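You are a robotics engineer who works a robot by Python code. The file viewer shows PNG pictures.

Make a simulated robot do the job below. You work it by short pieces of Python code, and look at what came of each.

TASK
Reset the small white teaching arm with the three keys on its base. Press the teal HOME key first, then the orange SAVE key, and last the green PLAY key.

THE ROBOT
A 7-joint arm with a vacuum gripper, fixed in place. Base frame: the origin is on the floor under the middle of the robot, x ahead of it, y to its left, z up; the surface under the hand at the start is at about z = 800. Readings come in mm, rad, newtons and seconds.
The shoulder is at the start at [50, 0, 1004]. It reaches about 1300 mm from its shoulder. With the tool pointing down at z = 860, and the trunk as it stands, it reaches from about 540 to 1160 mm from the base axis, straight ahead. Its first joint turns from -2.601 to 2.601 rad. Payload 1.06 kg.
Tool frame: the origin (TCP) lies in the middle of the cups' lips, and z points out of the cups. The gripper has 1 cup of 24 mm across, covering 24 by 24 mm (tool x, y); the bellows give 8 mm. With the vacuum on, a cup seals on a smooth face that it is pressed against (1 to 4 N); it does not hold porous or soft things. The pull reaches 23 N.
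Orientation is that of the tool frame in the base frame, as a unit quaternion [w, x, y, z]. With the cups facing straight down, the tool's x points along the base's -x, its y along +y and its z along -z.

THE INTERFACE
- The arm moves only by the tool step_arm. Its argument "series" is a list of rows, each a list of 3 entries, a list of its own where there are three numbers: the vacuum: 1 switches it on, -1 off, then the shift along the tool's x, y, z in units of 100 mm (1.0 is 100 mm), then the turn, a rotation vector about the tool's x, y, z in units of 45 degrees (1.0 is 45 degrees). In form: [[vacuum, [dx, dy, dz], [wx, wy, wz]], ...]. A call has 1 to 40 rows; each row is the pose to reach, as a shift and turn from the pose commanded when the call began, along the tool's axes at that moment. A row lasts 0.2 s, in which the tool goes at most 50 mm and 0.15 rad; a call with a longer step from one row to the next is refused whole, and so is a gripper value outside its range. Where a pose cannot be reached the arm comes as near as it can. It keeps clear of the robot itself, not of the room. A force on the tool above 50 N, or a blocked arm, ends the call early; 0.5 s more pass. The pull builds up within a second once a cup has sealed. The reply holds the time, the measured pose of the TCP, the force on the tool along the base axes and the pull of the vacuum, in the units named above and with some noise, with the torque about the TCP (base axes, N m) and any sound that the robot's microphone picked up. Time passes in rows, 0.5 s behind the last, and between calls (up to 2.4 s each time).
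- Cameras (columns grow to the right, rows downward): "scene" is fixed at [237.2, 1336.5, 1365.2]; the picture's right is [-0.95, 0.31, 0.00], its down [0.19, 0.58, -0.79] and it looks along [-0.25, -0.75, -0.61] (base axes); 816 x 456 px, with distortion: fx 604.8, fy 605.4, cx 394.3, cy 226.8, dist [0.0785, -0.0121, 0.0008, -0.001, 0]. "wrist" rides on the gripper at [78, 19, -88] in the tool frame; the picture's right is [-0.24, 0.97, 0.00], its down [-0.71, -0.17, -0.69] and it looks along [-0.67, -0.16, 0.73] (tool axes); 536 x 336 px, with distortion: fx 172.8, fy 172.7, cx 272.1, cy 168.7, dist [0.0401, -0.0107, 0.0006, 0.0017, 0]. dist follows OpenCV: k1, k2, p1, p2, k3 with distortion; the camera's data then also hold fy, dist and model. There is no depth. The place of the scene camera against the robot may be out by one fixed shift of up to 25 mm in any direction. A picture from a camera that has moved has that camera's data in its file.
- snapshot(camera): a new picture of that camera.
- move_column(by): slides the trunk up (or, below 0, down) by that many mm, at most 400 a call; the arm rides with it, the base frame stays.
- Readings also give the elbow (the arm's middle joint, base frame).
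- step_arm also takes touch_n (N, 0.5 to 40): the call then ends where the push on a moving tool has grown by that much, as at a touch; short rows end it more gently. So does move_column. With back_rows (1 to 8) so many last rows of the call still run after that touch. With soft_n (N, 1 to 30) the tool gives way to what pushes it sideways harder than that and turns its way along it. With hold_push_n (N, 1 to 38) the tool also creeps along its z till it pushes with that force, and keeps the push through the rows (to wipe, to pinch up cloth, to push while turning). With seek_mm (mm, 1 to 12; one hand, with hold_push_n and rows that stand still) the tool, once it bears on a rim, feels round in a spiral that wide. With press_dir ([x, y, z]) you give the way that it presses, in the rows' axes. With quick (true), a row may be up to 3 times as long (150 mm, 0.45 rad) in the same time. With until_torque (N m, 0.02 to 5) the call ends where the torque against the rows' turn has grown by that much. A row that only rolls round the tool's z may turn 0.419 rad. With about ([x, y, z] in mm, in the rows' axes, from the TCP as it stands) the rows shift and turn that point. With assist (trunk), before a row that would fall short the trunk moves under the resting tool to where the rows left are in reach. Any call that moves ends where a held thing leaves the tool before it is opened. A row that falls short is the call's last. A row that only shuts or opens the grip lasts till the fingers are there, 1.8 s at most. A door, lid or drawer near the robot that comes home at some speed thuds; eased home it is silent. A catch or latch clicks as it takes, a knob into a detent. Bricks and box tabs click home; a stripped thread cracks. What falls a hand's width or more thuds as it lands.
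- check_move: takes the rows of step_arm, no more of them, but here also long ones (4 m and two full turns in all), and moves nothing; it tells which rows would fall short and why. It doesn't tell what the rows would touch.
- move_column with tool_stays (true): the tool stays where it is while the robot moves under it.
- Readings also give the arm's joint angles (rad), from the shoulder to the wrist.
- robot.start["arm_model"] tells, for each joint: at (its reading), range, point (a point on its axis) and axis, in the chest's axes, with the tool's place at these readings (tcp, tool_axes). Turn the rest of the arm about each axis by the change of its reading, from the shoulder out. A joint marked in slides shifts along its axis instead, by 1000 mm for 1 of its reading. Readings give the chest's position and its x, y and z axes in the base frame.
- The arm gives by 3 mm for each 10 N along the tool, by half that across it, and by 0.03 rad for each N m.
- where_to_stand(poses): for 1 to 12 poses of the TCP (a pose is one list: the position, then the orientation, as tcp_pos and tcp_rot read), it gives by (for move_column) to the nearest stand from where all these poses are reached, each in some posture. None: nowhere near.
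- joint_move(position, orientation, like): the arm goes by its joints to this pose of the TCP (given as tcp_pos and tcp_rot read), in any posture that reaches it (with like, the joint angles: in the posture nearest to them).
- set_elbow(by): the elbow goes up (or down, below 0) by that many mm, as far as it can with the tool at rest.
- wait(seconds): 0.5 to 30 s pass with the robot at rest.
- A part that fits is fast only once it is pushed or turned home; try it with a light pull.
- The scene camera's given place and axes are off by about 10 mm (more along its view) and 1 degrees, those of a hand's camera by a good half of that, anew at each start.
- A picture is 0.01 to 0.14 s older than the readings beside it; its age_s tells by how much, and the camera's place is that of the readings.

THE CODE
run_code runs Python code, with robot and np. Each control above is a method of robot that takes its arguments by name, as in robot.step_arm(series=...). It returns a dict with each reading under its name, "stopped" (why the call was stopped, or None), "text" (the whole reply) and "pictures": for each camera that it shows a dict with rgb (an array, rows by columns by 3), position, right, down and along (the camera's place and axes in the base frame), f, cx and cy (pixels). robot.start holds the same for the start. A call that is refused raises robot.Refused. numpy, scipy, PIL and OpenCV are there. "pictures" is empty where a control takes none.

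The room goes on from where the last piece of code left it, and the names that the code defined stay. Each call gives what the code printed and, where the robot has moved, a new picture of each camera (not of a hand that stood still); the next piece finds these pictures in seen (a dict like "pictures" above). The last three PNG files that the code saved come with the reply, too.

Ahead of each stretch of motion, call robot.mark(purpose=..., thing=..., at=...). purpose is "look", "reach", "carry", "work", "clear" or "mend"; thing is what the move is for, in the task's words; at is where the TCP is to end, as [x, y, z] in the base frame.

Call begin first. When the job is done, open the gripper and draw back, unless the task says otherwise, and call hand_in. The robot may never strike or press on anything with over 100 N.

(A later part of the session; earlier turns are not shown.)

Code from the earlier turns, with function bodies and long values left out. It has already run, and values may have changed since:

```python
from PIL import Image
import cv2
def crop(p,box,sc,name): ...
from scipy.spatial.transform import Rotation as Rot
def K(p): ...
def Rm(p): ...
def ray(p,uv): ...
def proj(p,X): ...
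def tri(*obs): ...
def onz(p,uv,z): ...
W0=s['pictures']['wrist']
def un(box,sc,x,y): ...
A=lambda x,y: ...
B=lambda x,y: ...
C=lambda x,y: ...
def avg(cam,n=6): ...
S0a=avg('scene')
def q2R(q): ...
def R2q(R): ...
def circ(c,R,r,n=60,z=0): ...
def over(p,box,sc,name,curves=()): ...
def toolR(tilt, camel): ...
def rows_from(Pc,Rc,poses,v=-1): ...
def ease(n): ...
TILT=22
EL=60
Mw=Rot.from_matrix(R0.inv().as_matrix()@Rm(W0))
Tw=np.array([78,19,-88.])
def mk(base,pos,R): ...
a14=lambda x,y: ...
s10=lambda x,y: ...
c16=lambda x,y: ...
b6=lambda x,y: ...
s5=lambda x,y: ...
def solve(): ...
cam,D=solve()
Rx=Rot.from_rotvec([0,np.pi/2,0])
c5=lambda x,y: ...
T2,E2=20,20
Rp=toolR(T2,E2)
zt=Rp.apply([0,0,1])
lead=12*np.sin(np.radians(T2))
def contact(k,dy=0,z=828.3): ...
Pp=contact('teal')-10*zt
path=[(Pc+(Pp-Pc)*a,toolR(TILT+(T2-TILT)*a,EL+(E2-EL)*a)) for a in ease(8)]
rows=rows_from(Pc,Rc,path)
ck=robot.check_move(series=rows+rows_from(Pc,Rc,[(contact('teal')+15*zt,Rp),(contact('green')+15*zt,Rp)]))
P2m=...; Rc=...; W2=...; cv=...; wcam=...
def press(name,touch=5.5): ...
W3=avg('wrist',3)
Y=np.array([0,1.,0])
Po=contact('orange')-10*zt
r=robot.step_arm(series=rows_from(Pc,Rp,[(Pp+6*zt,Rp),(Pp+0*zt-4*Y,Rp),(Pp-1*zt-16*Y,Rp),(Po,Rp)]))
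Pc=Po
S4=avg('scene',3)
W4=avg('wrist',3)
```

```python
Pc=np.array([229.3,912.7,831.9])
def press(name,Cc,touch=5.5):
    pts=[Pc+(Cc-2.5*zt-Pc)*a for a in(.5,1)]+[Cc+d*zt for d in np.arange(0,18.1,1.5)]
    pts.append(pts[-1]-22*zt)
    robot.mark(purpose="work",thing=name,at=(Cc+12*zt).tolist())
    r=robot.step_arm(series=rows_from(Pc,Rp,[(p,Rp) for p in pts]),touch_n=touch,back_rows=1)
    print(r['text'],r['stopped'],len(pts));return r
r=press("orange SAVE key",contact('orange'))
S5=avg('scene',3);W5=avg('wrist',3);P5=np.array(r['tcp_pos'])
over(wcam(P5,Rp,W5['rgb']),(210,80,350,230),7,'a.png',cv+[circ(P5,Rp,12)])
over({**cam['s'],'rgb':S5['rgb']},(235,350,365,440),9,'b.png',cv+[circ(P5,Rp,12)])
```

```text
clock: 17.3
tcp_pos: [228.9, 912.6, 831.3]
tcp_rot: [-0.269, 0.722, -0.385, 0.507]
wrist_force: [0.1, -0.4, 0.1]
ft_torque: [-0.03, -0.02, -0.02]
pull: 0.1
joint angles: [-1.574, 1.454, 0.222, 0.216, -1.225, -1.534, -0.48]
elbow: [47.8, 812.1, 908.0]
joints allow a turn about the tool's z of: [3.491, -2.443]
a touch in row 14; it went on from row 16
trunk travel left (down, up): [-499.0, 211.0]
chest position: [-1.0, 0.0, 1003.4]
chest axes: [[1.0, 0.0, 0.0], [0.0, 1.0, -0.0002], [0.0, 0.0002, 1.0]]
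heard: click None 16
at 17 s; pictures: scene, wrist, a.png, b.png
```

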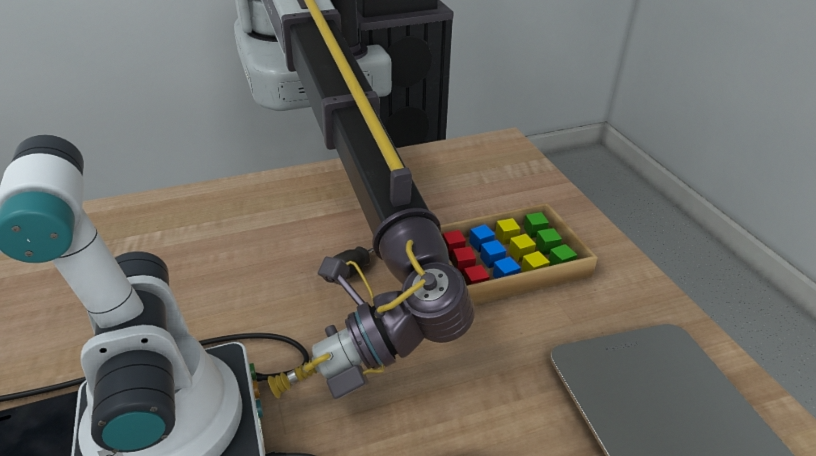

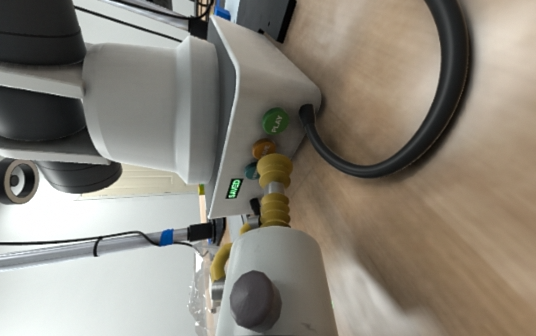

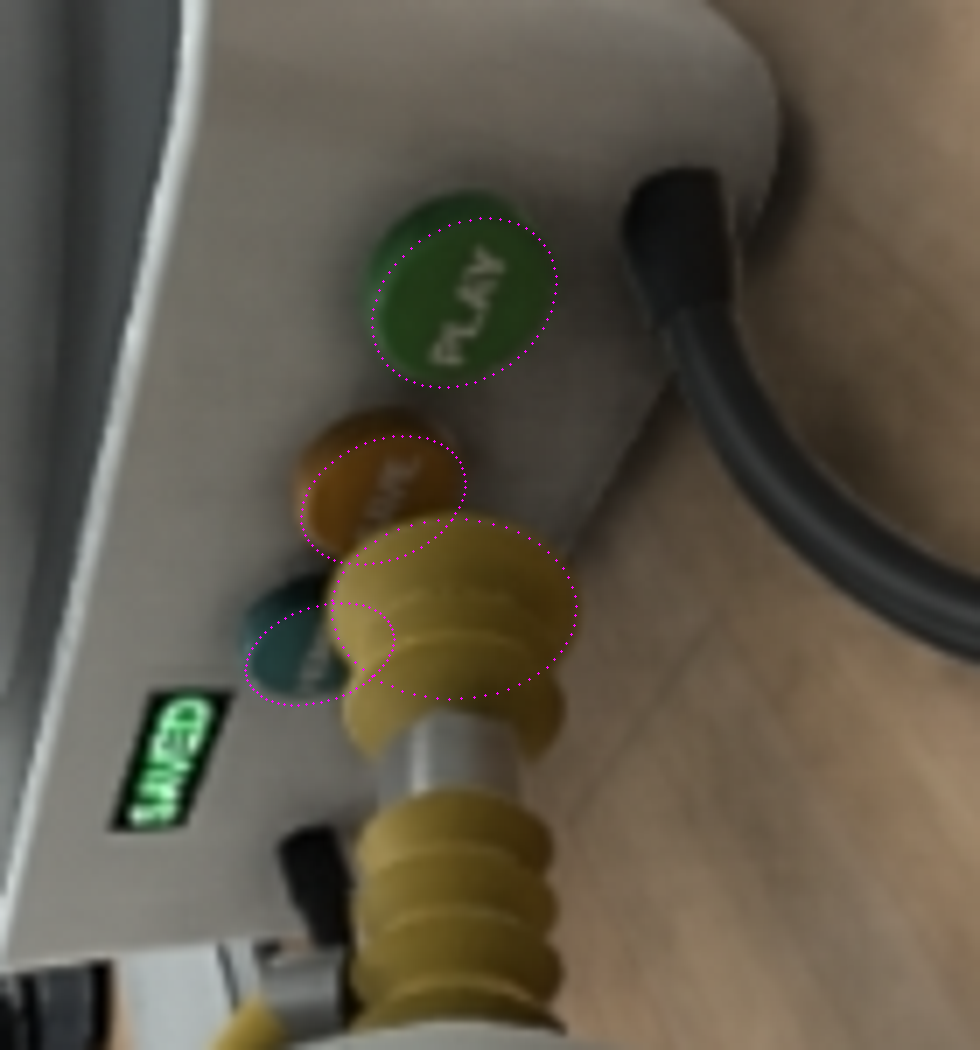

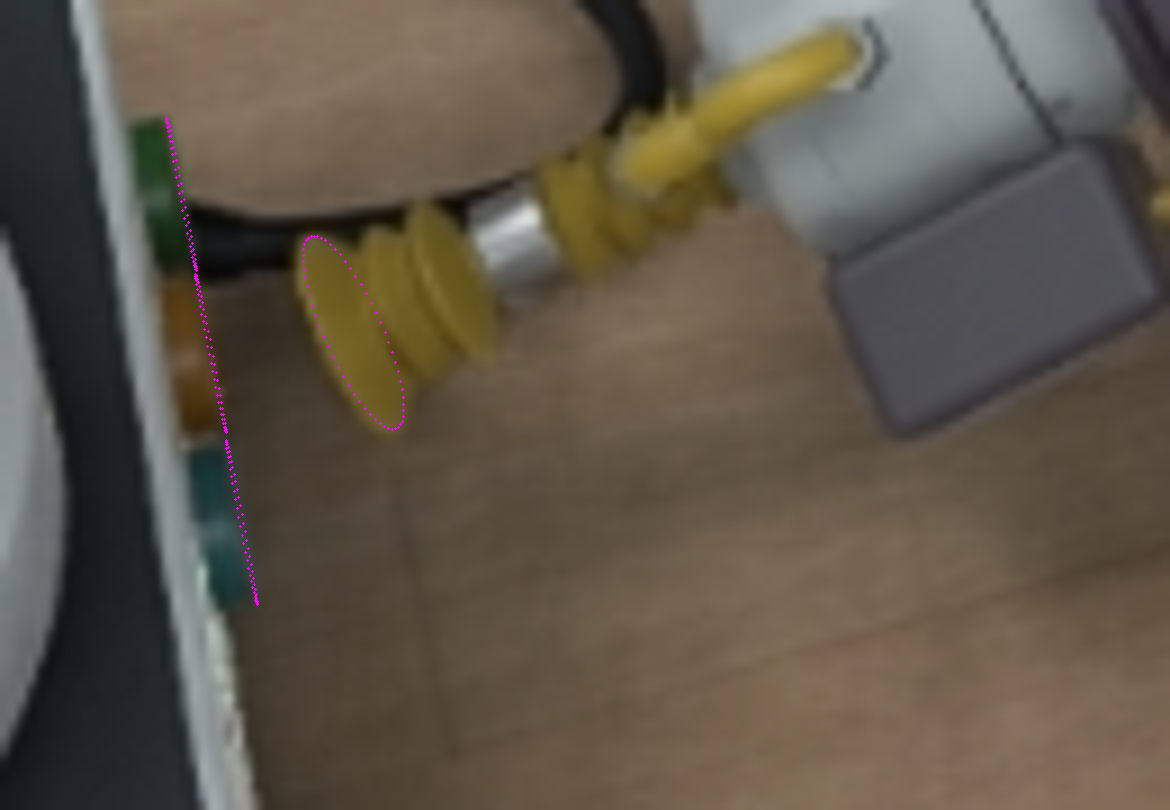

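```python
pe,err=tri((cam['s'],s10(270,272)),(cam[1],a14(1060,470)),(wcam(P5,Rp,None),un((210,80),7,700,315)));print(pe,err)
Pc=np.array([229.1,912.6,831.4])
Cg=contact('green',1.0,830.5);Pg=Cg-10*zt
print('gap to plug axis',np.linalg.norm(circ(Cg+3*zt,Rp,12)[:,1:]-pe[1:],axis=1).min())
robot.mark(purpose="reach",thing="green PLAY key",at=Pg.tolist())
r=robot.step_arm(series=rows_from(Pc,Rp,[(Pc+(Pg-Pc)*a,Rp) for a in(.3,.75,1)]))
print(r['tcp_pos'],Pg,r['wrist_force']);Pc=Pg
if np.abs(np.array(r['tcp_pos'])-Pg)[1:].max()<2 and np.linalg.norm(r['wrist_force'])<1.5:
    r=press("green PLAY key",Cg)
S6=avg('scene',3);W6=avg('wrist',3);P6=np.array(r['tcp_pos'])
over(W6,(200,110,340,240),7,'a.png')
over(S6,(235,330,365,440),8,'b.png')
```

```text
[239.59 881.93 814.34] [0.1, 1.1, 1.1]
gap to plug axis 5.425544477940481
[233.7, 888.7, 834.9] [231.7  889.29 833.92] [0.1, -0.2, -0.4]
clock: 23.0
tcp_pos: [232.1, 888.0, 835.1]
tcp_rot: [-0.269, 0.722, -0.385, 0.507]
wrist_force: [-0.3, 0.1, 0.1]
ft_torque: [0.01, 0.01, -0.02]
pull: 0.0
joint angles: [-1.573, 1.456, 0.209, 0.204, -1.225, -1.534, -0.483]
elbow: [50.1, 791.4, 910.6]
joints allow a turn about the tool's z of: [3.491, -2.443]
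a touch in row 12; it went on from row 16
trunk travel left (down, up): [-499.0, 211.0]
chest position: [-1.0, 0.0, 1003.4]
chest axes: [[1.0, -0.0007, 0.0], [0.0007, 1.0, -0.0002], [0.0, 0.0002, 1.0]]
heard: click None 16
at 23 s; pictures: scene, wrist, a.png, b.png
```

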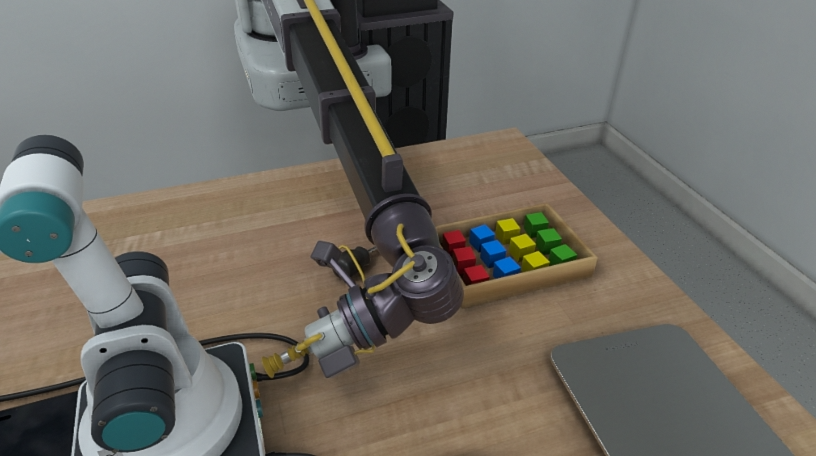

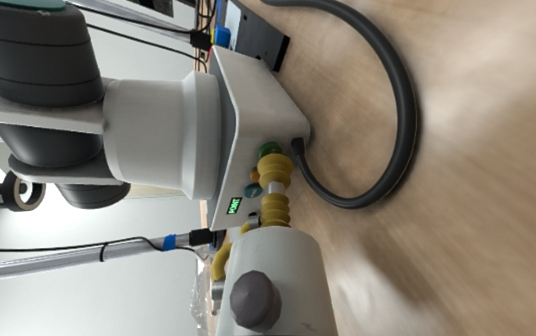

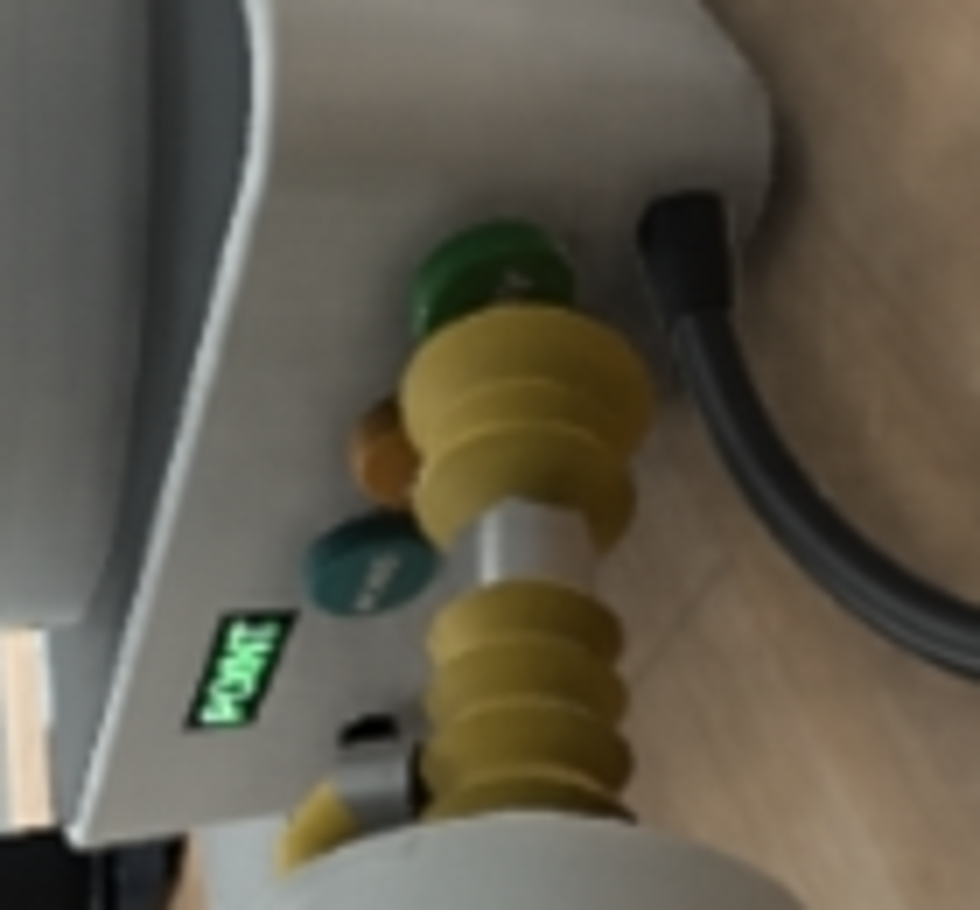

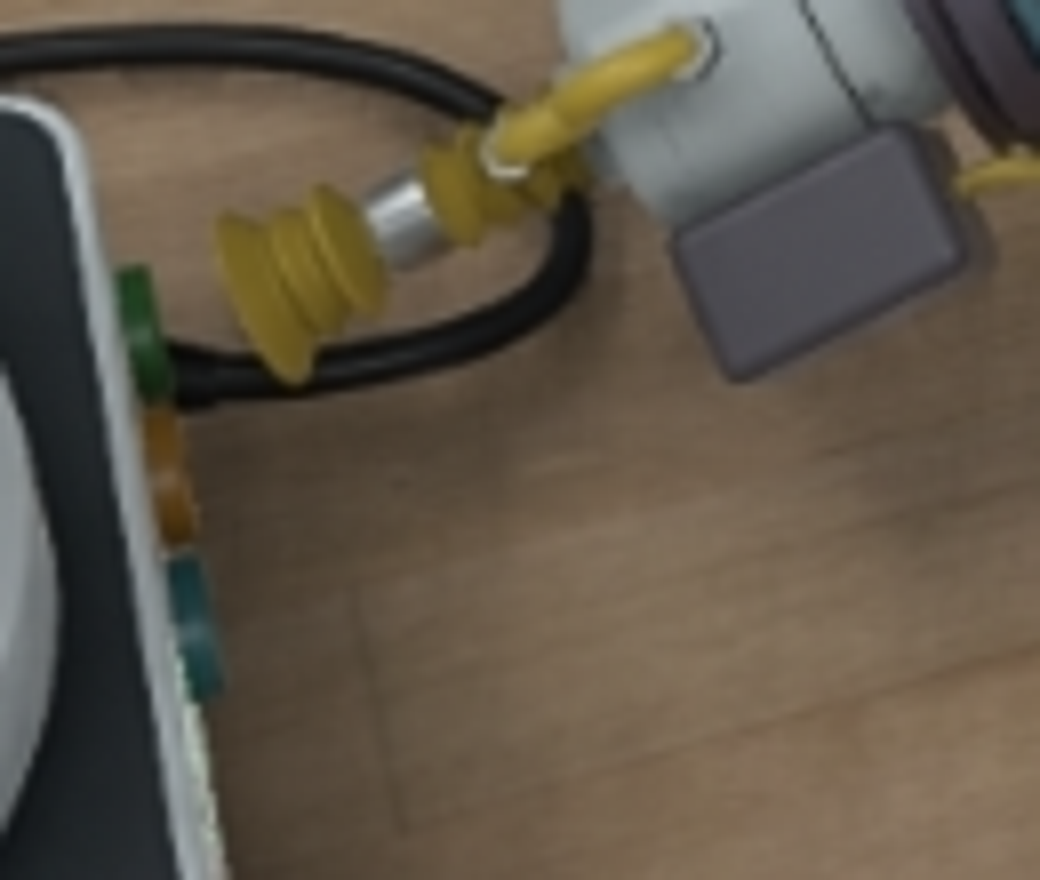

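```python
def rect(p):
    ys=np.linspace(995,940,660);zs=np.linspace(853,827,312);YY,ZZ=np.meshgrid(ys,zs)
    uv=proj(p,np.stack([np.full(YY.size,249.8),YY.ravel(),ZZ.ravel()],1)).reshape(*YY.shape,2).astype(np.float32)
    return cv2.remap(p['rgb'],uv[...,0],uv[...,1],cv2.INTER_LANCZOS4)
W6=avg('wrist',8)
Image.fromarray(np.vstack([rect(wcam(P2m,Rp,W2['rgb'])),rect(wcam(P5,Rp,W5['rgb'])),rect(wcam(P6,Rp,W6['rgb']))])).save('a.png')
```

```text
at 23 s; pictures: a.png
```

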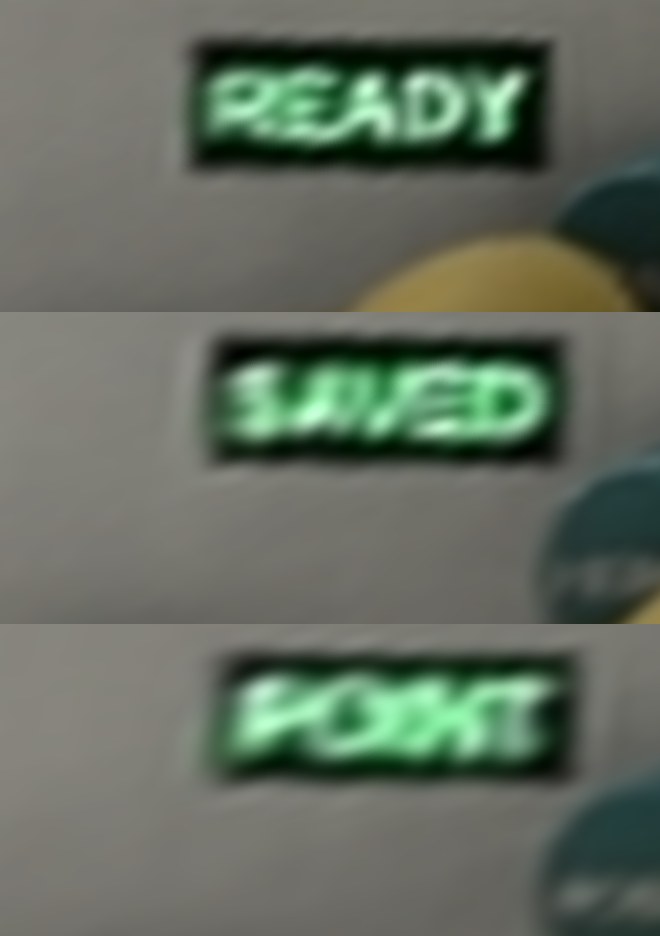

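```python
Pc=P6.copy();Pe=np.array([135,945,895.])
rows=rows_from(Pc,Rp,[(Pc+(Pe-Pc)*a,Rp) for a in ease(7)])
ck=robot.check_move(series=rows);print(ck['text'])
if 'every row' in ck['text']:
    robot.mark(purpose="clear",thing="small white teaching arm",at=Pe.tolist())
    r=robot.step_arm(series=rows);print(r['text'])
W7=avg('wrist',6);S7=avg('scene',4)
Image.fromarray(rect(wcam(np.array(r['tcp_pos']),Rp,W7['rgb']))).save('a.png')
Image.fromarray(np.clip(np.abs(S7['rgb'].astype(int)-S0a['rgb'])*3,0,255).astype(np.uint8)).save('b.png')
```

```text
every row is in reach
clock: 24.8
tcp_pos: [133.6, 945.1, 894.5]
tcp_rot: [-0.269, 0.722, -0.385, 0.507]
wrist_force: [-0.7, -0.3, -0.3]
ft_torque: [-0.05, 0.02, 0.02]
pull: 0.1
joint angles: [-1.676, 1.525, 0.237, 0.232, -1.218, -1.655, -0.515]
elbow: [-39.5, 845.4, 967.2]
joints allow a turn about the tool's z of: [3.491, -2.443]
trunk travel left (down, up): [-499.0, 211.0]
chest position: [-1.0, 0.0, 1003.4]
chest axes: [[1.0, 0.0, 0.0], [0.0, 1.0, -0.0002], [0.0, 0.0002, 1.0]]
at 25 s; pictures: scene, wrist, a.png, b.png
```

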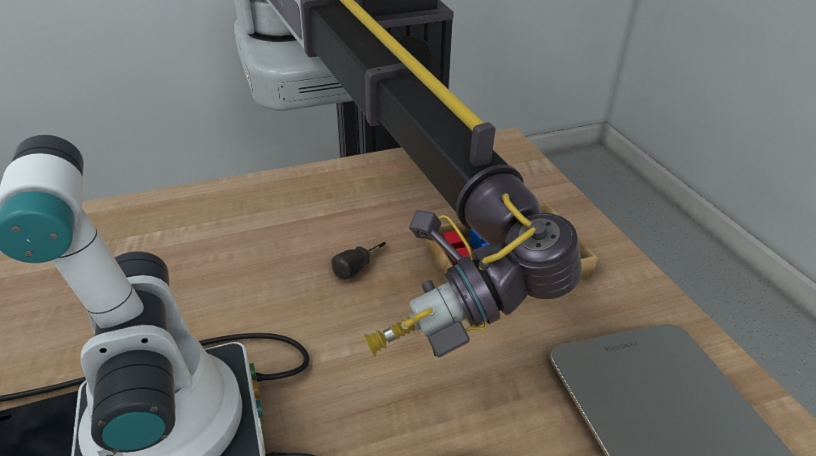

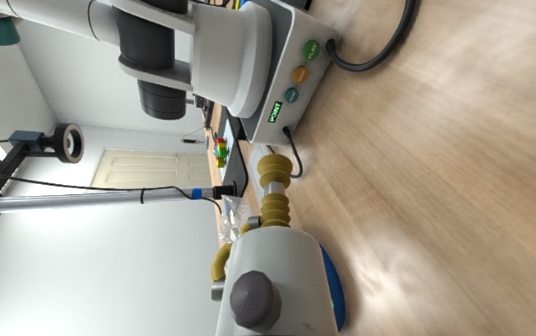

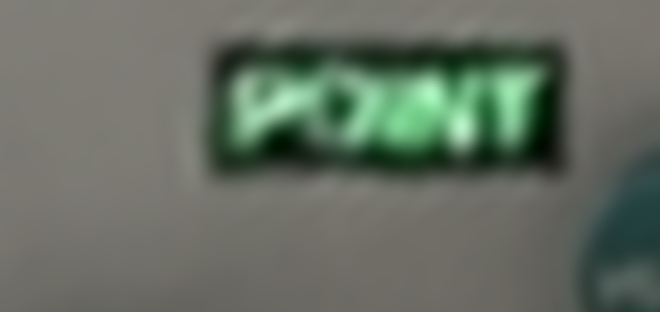

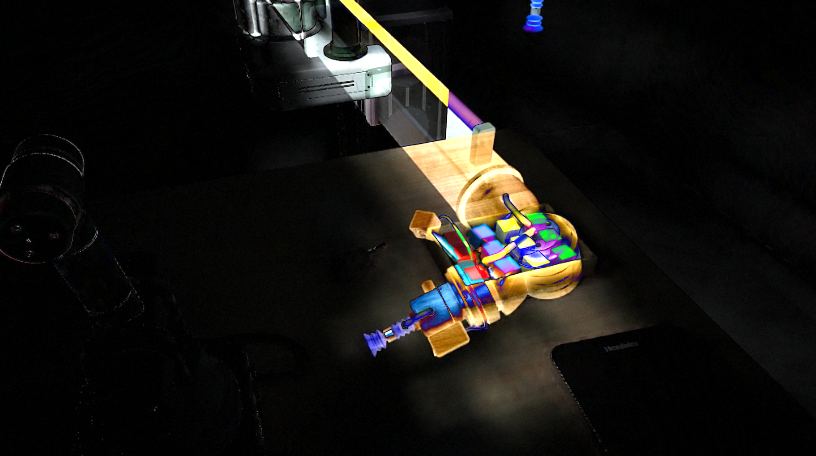

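Request:
hand_in()

```text
Handed in.
```

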